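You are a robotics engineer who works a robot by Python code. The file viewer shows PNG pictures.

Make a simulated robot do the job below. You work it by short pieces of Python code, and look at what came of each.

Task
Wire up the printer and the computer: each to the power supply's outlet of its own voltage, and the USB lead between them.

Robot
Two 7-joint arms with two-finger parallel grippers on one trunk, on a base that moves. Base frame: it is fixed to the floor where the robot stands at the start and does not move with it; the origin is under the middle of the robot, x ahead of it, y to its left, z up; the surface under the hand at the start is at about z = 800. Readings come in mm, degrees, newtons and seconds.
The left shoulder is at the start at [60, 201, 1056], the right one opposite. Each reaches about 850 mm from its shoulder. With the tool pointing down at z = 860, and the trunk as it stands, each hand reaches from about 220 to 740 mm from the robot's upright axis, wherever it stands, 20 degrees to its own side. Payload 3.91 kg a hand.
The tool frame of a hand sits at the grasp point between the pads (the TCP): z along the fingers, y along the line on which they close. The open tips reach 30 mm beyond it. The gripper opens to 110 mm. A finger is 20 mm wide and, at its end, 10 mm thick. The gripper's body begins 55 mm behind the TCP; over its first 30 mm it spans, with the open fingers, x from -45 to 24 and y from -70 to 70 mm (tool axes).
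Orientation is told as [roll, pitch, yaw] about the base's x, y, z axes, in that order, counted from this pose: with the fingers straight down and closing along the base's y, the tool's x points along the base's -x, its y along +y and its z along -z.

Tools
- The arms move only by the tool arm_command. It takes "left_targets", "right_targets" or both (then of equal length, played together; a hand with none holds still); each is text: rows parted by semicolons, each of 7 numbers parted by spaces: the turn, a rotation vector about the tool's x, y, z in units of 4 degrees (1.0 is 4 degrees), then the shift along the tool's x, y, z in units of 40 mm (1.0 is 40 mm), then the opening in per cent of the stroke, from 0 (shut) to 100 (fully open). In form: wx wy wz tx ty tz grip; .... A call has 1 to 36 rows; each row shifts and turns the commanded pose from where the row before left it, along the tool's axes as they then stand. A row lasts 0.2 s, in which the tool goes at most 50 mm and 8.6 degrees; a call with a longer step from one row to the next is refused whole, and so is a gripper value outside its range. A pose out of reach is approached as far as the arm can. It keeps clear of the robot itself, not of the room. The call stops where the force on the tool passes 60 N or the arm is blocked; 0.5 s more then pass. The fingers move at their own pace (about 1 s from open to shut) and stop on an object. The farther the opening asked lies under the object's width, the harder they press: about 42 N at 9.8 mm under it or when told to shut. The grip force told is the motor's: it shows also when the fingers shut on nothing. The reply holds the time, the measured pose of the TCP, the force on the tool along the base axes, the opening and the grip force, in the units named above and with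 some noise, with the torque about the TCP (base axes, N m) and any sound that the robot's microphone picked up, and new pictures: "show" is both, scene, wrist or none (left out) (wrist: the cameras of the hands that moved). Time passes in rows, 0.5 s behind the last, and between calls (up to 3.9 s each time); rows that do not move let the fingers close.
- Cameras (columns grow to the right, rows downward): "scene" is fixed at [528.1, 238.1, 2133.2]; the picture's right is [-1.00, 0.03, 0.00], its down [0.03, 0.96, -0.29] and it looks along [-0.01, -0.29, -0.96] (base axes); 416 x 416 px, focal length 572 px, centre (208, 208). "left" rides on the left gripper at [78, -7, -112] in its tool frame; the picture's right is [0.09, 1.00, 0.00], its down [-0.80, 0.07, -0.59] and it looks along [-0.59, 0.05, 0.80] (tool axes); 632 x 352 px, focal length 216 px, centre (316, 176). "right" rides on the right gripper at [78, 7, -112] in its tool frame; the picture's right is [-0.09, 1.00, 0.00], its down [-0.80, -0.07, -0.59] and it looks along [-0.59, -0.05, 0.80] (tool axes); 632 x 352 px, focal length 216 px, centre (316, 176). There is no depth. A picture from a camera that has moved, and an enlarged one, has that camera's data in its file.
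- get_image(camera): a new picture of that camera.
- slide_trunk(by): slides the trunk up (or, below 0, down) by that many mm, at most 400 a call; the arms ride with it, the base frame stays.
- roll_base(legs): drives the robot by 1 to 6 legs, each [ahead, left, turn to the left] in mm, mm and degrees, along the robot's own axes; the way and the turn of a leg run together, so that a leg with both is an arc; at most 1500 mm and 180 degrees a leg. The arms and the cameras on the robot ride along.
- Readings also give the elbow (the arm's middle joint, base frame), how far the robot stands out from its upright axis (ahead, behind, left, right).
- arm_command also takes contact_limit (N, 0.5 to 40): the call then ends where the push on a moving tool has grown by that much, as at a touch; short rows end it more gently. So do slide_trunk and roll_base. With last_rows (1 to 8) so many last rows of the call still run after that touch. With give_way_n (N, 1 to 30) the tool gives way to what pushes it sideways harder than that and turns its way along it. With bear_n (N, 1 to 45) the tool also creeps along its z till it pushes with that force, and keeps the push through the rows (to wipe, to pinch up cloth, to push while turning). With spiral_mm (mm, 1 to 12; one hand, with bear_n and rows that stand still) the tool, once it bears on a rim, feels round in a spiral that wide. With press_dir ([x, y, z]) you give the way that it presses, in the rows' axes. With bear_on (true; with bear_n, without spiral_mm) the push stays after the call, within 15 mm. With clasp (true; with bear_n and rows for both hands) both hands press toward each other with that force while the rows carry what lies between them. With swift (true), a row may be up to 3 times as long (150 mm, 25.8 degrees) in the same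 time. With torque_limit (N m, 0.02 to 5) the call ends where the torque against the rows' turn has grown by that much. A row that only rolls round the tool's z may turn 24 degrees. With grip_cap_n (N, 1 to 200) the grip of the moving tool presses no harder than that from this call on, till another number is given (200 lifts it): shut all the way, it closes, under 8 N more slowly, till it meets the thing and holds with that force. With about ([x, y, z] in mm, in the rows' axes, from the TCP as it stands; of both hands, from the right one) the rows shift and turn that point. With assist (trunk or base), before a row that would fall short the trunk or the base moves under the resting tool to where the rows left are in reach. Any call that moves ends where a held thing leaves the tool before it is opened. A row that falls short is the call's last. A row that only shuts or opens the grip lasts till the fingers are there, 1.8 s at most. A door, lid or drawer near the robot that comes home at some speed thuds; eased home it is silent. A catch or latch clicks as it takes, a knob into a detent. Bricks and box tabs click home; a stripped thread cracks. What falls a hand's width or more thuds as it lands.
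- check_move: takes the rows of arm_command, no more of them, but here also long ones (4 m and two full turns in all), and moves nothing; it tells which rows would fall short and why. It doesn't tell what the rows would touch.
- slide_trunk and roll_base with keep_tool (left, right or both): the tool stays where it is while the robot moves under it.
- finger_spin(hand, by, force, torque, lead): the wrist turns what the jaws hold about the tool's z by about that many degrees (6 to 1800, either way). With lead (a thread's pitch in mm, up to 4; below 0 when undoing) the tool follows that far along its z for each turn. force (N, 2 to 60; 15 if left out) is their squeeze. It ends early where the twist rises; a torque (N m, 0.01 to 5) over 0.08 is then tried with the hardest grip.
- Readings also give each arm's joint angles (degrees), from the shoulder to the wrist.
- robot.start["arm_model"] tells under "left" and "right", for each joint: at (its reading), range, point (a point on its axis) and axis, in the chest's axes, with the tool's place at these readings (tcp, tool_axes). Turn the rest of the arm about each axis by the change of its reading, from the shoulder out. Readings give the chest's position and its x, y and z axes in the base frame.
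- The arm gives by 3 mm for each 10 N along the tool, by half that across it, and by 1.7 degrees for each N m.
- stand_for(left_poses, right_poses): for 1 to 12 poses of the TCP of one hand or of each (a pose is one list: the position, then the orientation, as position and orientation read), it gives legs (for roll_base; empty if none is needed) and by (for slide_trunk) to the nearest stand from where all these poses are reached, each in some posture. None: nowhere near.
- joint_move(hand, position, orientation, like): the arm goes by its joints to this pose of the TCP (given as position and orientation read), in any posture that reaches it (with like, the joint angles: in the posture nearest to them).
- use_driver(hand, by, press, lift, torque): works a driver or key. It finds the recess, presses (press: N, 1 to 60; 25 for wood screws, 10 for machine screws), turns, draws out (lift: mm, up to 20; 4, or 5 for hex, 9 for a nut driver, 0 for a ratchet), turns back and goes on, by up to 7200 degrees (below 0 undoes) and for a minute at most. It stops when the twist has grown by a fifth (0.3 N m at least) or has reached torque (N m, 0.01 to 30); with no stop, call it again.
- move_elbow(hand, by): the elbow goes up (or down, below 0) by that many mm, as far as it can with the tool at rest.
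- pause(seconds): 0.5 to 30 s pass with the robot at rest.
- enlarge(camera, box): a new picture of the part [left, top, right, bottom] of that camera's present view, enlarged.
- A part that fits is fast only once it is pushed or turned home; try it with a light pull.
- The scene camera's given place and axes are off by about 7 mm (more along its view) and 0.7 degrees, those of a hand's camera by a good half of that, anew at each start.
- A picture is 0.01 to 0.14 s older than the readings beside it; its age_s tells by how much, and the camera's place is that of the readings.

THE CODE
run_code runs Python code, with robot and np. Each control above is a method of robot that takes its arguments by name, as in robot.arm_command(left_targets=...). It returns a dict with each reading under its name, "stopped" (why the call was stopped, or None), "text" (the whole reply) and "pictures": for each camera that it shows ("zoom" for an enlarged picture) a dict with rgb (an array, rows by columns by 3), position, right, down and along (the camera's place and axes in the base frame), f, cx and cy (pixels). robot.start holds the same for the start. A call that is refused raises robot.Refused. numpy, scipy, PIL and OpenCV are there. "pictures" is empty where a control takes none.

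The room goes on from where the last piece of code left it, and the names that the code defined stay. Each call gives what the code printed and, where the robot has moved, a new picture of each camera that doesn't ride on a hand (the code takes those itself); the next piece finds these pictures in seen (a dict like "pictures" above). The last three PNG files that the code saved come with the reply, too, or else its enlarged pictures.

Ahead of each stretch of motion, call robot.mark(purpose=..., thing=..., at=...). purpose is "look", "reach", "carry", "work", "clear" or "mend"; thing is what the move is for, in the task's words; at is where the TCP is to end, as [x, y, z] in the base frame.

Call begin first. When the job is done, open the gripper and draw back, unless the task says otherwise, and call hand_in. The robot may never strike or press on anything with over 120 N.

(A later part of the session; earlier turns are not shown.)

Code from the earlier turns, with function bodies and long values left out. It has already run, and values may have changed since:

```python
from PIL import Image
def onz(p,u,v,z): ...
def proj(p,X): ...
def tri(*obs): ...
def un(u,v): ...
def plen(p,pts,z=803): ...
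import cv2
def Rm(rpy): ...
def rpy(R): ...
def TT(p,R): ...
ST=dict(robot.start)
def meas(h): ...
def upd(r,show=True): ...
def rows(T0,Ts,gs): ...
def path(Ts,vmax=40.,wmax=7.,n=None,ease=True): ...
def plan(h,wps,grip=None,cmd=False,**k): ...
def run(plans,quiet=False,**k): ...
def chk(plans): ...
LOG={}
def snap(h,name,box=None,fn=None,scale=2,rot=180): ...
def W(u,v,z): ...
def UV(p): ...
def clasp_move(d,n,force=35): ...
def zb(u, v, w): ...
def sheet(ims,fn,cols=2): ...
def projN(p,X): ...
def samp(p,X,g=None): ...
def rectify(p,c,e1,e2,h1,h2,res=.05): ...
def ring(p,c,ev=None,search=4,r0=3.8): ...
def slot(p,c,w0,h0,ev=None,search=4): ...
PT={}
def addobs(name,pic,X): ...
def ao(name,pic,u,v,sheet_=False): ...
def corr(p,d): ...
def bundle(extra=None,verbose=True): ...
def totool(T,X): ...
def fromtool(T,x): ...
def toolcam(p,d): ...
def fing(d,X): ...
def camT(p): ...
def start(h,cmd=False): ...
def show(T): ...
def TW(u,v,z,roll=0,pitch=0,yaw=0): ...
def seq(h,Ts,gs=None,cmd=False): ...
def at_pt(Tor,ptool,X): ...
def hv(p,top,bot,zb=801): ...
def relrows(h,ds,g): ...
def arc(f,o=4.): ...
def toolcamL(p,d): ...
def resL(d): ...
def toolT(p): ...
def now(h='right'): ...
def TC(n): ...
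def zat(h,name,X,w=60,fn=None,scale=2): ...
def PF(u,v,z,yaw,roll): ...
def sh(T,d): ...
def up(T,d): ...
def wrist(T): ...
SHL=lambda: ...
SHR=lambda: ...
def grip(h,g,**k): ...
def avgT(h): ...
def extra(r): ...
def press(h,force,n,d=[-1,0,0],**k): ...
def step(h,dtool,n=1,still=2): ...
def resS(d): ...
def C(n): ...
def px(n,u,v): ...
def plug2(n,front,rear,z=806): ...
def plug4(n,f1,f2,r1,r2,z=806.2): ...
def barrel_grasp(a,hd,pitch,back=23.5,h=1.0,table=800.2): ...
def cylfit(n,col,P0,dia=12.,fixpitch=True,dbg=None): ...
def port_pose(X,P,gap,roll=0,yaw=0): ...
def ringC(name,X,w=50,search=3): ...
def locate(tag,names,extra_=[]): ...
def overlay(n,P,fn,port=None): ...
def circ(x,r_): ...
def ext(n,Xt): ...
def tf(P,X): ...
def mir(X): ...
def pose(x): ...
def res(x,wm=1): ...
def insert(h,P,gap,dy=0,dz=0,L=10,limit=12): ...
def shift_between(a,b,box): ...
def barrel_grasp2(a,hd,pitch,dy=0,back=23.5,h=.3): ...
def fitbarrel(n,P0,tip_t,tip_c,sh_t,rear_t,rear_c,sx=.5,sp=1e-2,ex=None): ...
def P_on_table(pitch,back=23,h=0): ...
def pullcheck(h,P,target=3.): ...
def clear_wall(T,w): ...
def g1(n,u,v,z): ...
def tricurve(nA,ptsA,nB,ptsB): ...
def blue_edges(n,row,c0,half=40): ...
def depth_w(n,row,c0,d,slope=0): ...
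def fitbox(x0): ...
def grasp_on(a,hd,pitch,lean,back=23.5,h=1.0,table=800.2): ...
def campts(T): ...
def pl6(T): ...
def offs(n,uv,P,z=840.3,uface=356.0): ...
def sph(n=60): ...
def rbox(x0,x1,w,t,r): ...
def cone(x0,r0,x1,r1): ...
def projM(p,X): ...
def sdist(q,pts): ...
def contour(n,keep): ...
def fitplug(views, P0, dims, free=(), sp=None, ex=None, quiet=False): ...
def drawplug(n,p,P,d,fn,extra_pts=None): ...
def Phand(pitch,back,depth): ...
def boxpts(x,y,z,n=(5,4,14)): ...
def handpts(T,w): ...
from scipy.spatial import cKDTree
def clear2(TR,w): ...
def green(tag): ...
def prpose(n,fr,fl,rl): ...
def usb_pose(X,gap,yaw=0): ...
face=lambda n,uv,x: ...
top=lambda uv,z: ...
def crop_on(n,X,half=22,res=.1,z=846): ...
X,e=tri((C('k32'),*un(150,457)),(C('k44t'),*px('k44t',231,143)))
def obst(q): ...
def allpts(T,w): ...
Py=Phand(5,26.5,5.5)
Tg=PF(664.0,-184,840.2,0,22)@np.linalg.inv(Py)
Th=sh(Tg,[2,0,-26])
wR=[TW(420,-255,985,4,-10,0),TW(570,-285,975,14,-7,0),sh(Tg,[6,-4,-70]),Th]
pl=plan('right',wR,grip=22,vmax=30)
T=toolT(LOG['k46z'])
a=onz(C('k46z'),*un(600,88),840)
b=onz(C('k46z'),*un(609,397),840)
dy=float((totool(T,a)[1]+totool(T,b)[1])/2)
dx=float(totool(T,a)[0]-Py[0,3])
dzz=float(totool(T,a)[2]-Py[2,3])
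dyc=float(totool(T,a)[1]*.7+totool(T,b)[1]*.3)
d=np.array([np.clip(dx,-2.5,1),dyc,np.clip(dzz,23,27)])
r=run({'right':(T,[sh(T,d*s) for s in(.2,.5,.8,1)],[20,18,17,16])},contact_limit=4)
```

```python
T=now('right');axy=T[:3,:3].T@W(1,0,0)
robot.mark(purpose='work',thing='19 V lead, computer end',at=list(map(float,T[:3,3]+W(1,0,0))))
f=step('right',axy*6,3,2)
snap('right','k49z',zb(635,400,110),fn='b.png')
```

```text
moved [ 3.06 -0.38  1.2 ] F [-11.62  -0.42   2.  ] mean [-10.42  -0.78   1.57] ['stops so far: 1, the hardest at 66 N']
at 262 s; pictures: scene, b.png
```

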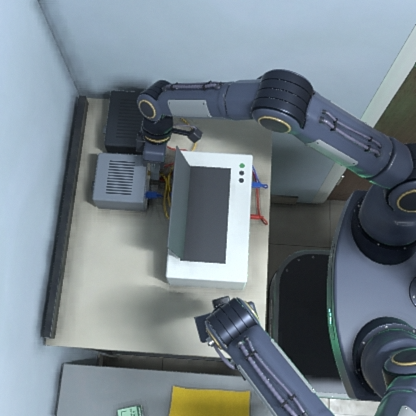

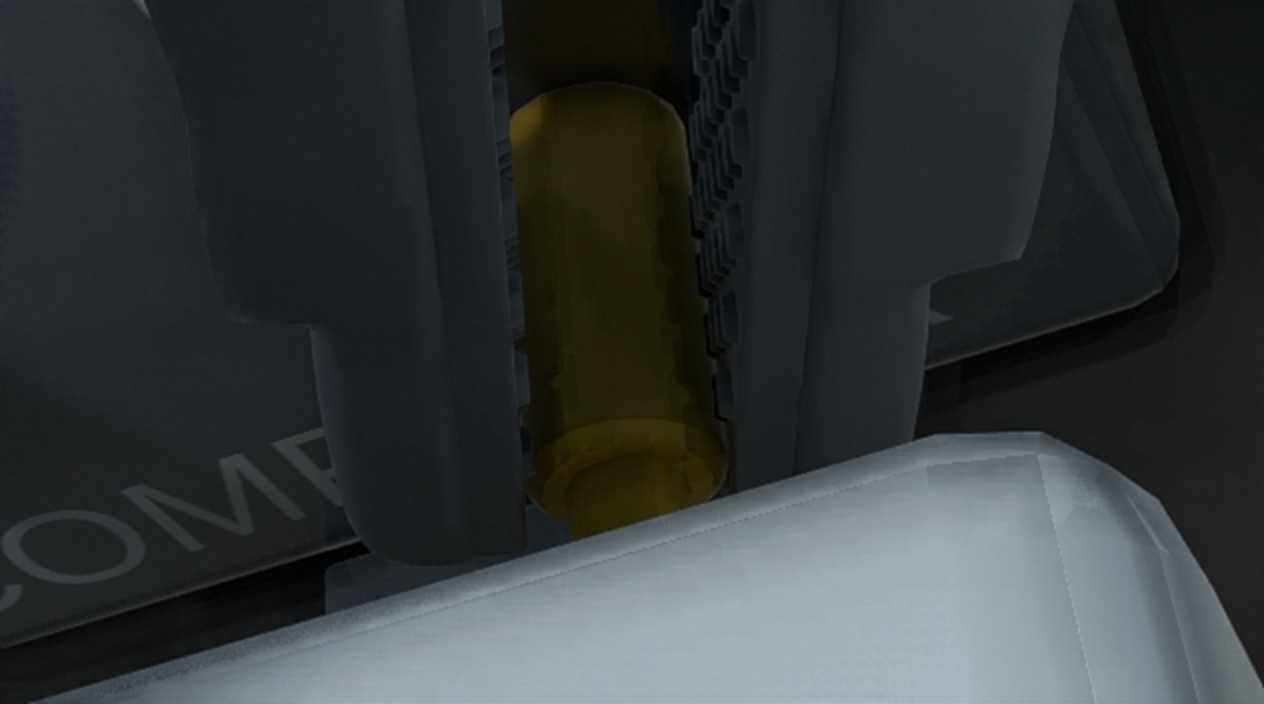

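```python
f=step('right',axy*1.5,1,2)
snap('right','k50z',zb(635,400,110),fn='a.png')
f=step('right',-axy*6.3,3,3)
if f[0]<1.2: f=step('right',-axy*min(1.5,(2.5-f[0])/3),1,3)
snap('right','k51z',zb(635,400,110),fn='b.png')
```

```text
moved [0.1  0.01 0.  ] F [-15.89   0.04   2.2 ] mean [-14.83  -0.05   2.17] ['stops so far: 1, the hardest at 66 N']
moved [-0.41  0.06 -0.3 ] F [0.66 0.37 0.1 ] mean [-0.49  0.59  0.24] ['stops so far: 1, the hardest at 66 N']
moved [-0.11  0.09  0.  ] F [ 2.84  1.71 -0.7 ] mean [ 2.77  1.1  -0.33] ['stops so far: 1, the hardest at 66 N']
at 265 s; pictures: scene, a.png, b.png
```

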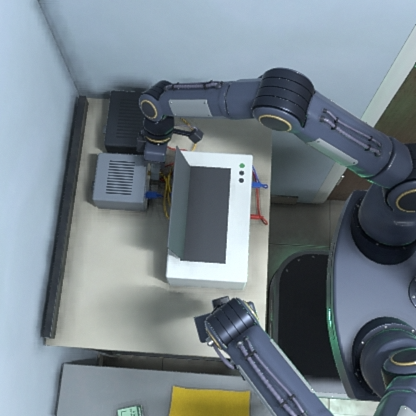

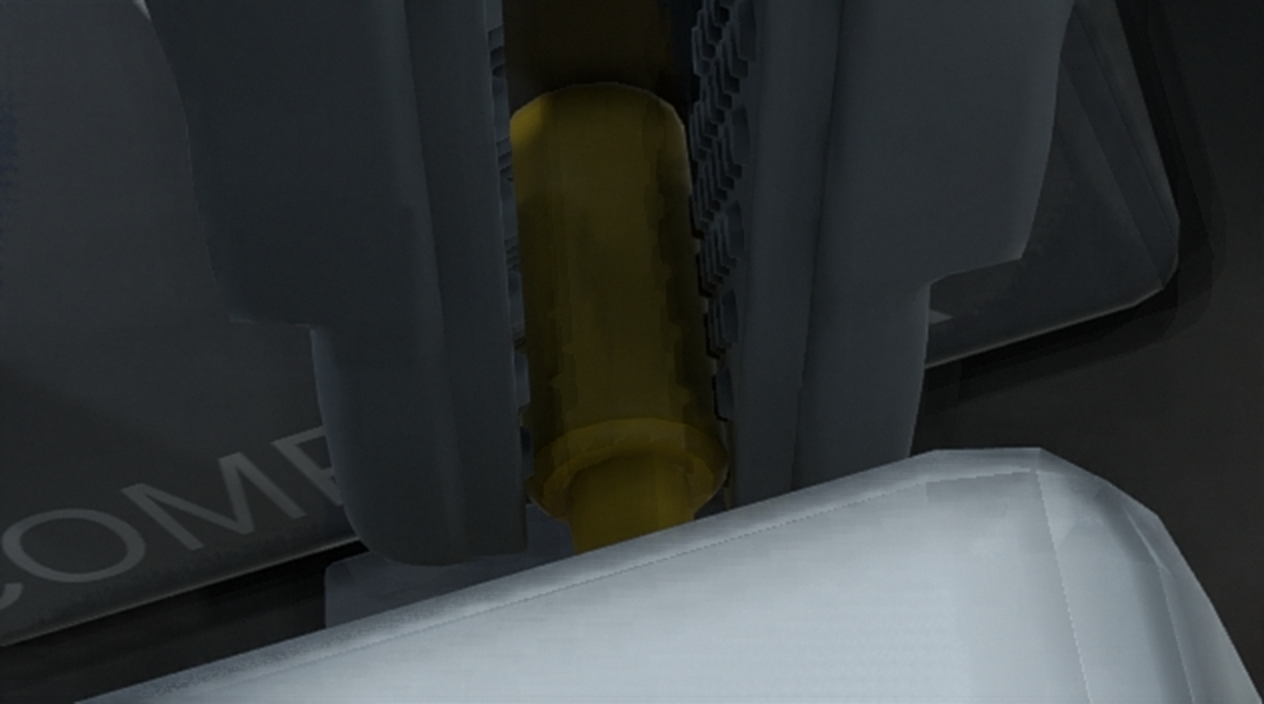

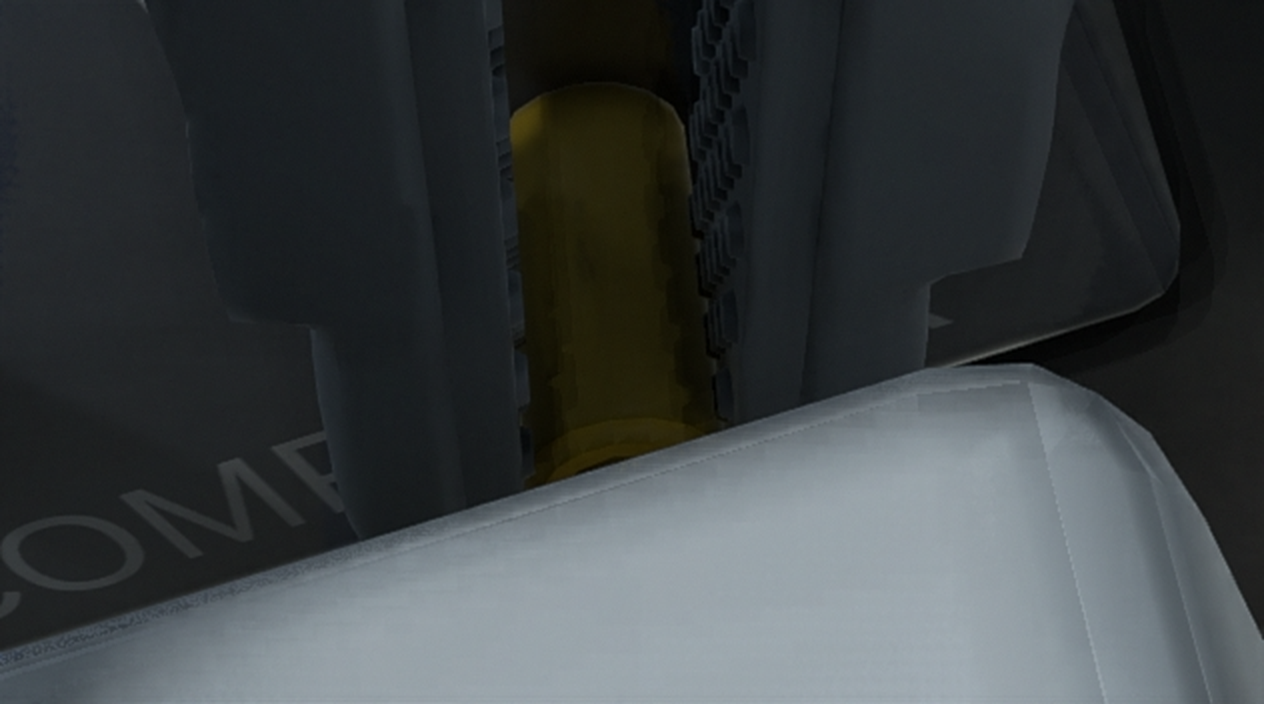

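```python
T0=now('right');a0=sh(T0,axy*1.0)
wR=[sh(Tg,[2,0,-26]),sh(Tg,[6,-4,-70]),TW(570,-285,985,14,-7,0),TW(410,-265,1005,0,-10,0)]
_,TsR,gR=plan('right',wR,grip=[20,22,40,80],vmax=30)
TsR=[a0,a0,a0]+list(TsR);gR=np.r_[0,20,20,np.maximum(gR,20)]
print(min(min(obst(allpts(T,g*1.1)).values()) for T,g in zip(TsR[3:],gR[3:])))
pl=(T0,TsR,gR);c=chk({'right':pl})
if 'every row' in c['text']:
    robot.mark(purpose='clear',thing='19 V lead, computer end',at=list(map(float,wR[-1][:3,3])))
    r=run({'right':pl})
    ims=[]
    for nm,X in dict(ps19=W(658,-358,840),ps24=W(658,-261,840),pc19=W(658,-184,840),pcusb=W(658,-128,840)).items():
        zat('scene','f3_'+nm,X,w=14);im=LOG['f3_'+nm]['rgb'].astype(float);ims.append(cv2.resize(np.clip((im/np.percentile(im,98))**.8*240,0,255).astype(np.uint8),None,fx=1.3,fy=1.3))
    Image.fromarray(np.concatenate([np.concatenate(ims[:2],1),np.concatenate(ims[2:],1)],0)).save('a.png')
    snap('right','fin2',fn='b.png');snap('scene','fin2s',[80,70,300,310],fn='c.png',scale=2)
    print('green',green('g6'))
```

```text
8.150601447941085
every row is in reach
t 269.3 stopped: None
  left [484.7, 121.1, 1001.5] [0.1, -8.5, -76.6] F [-0.6, 0.7, -0.1] M [0.0, -0.02, -0.01] w 77.4 0.2 elb [312.7, 392.9, 1314.0]
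  right [379.7, -308.3, 1006.6] [-0.1, -9.8, -5.7] F [-1.3, 0.1, -0.7] M [0.0, 0.0, 0.04] w 91.4 0.0 elb [86.8, -251.0, 1374.8]
green (array([ 442. , -190.3,  910.4]), 2244)
at 269 s; pictures: scene, a.png, b.png, c.png
```

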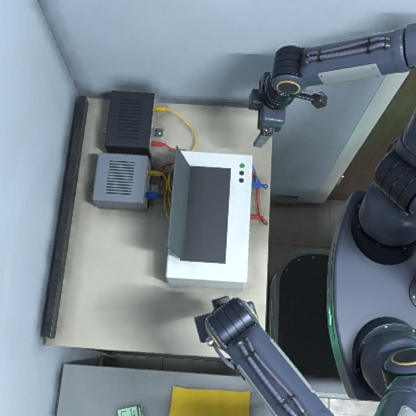

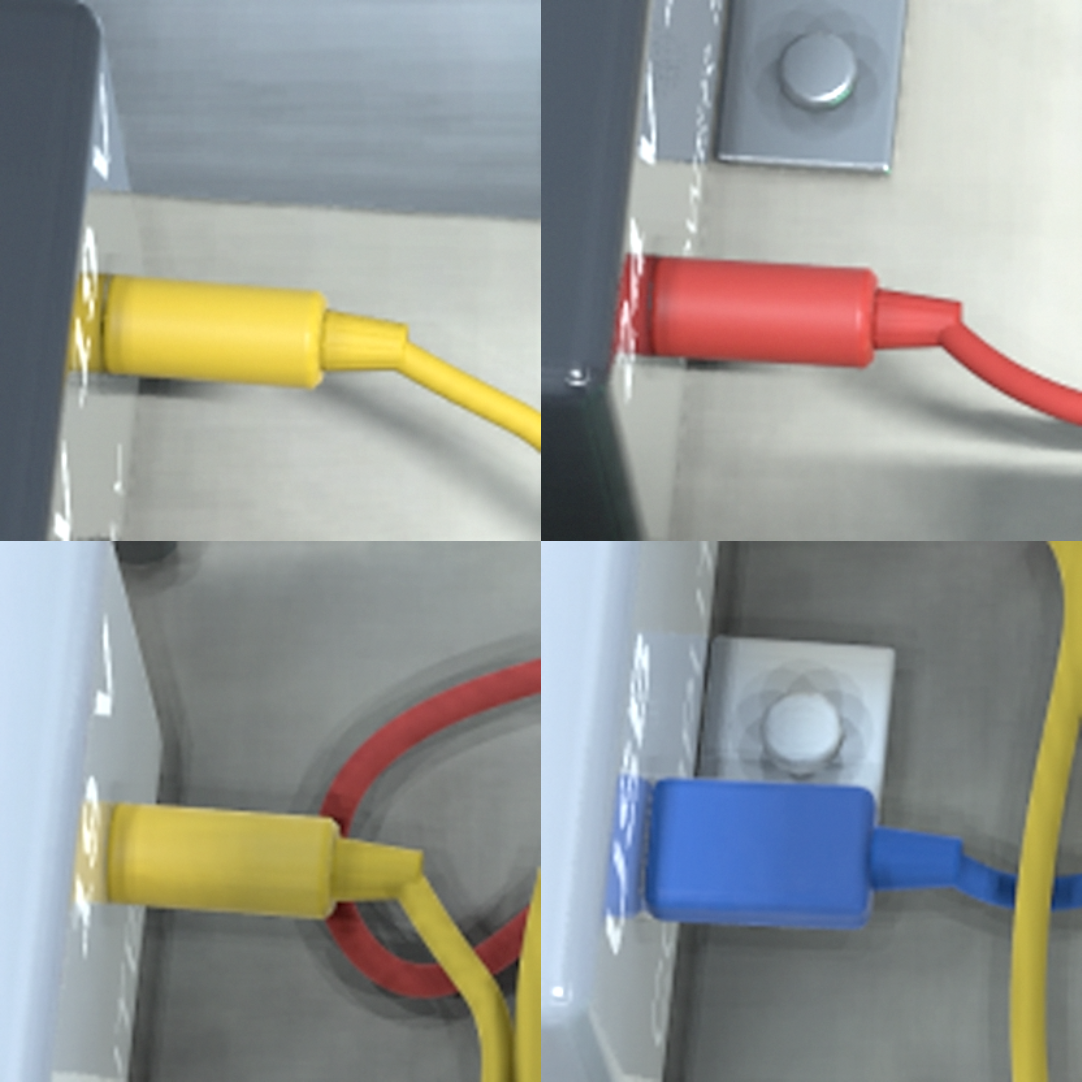

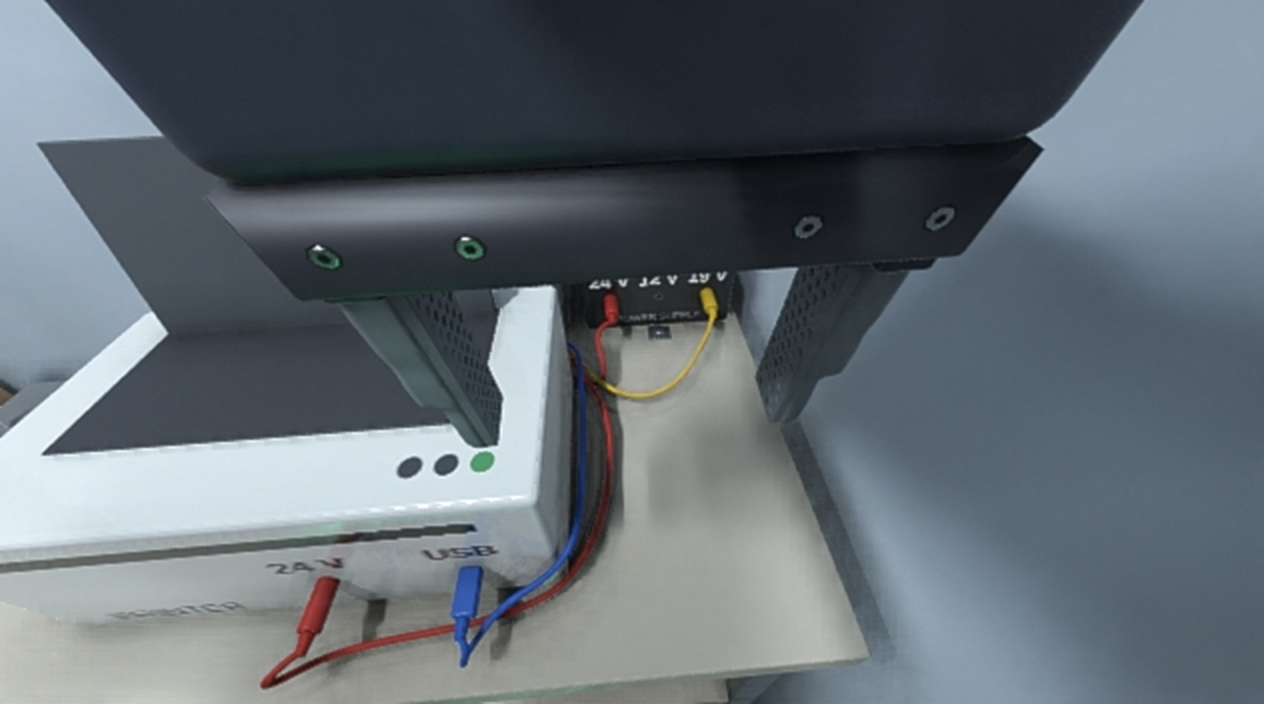

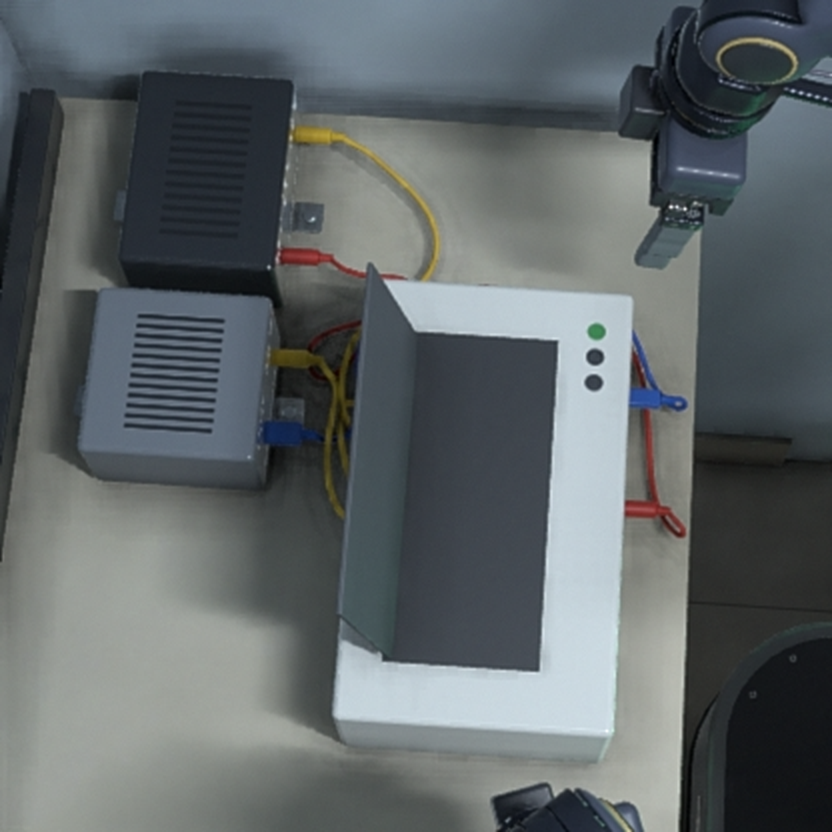

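Request:
hand_in()

```text
Handed in.
```

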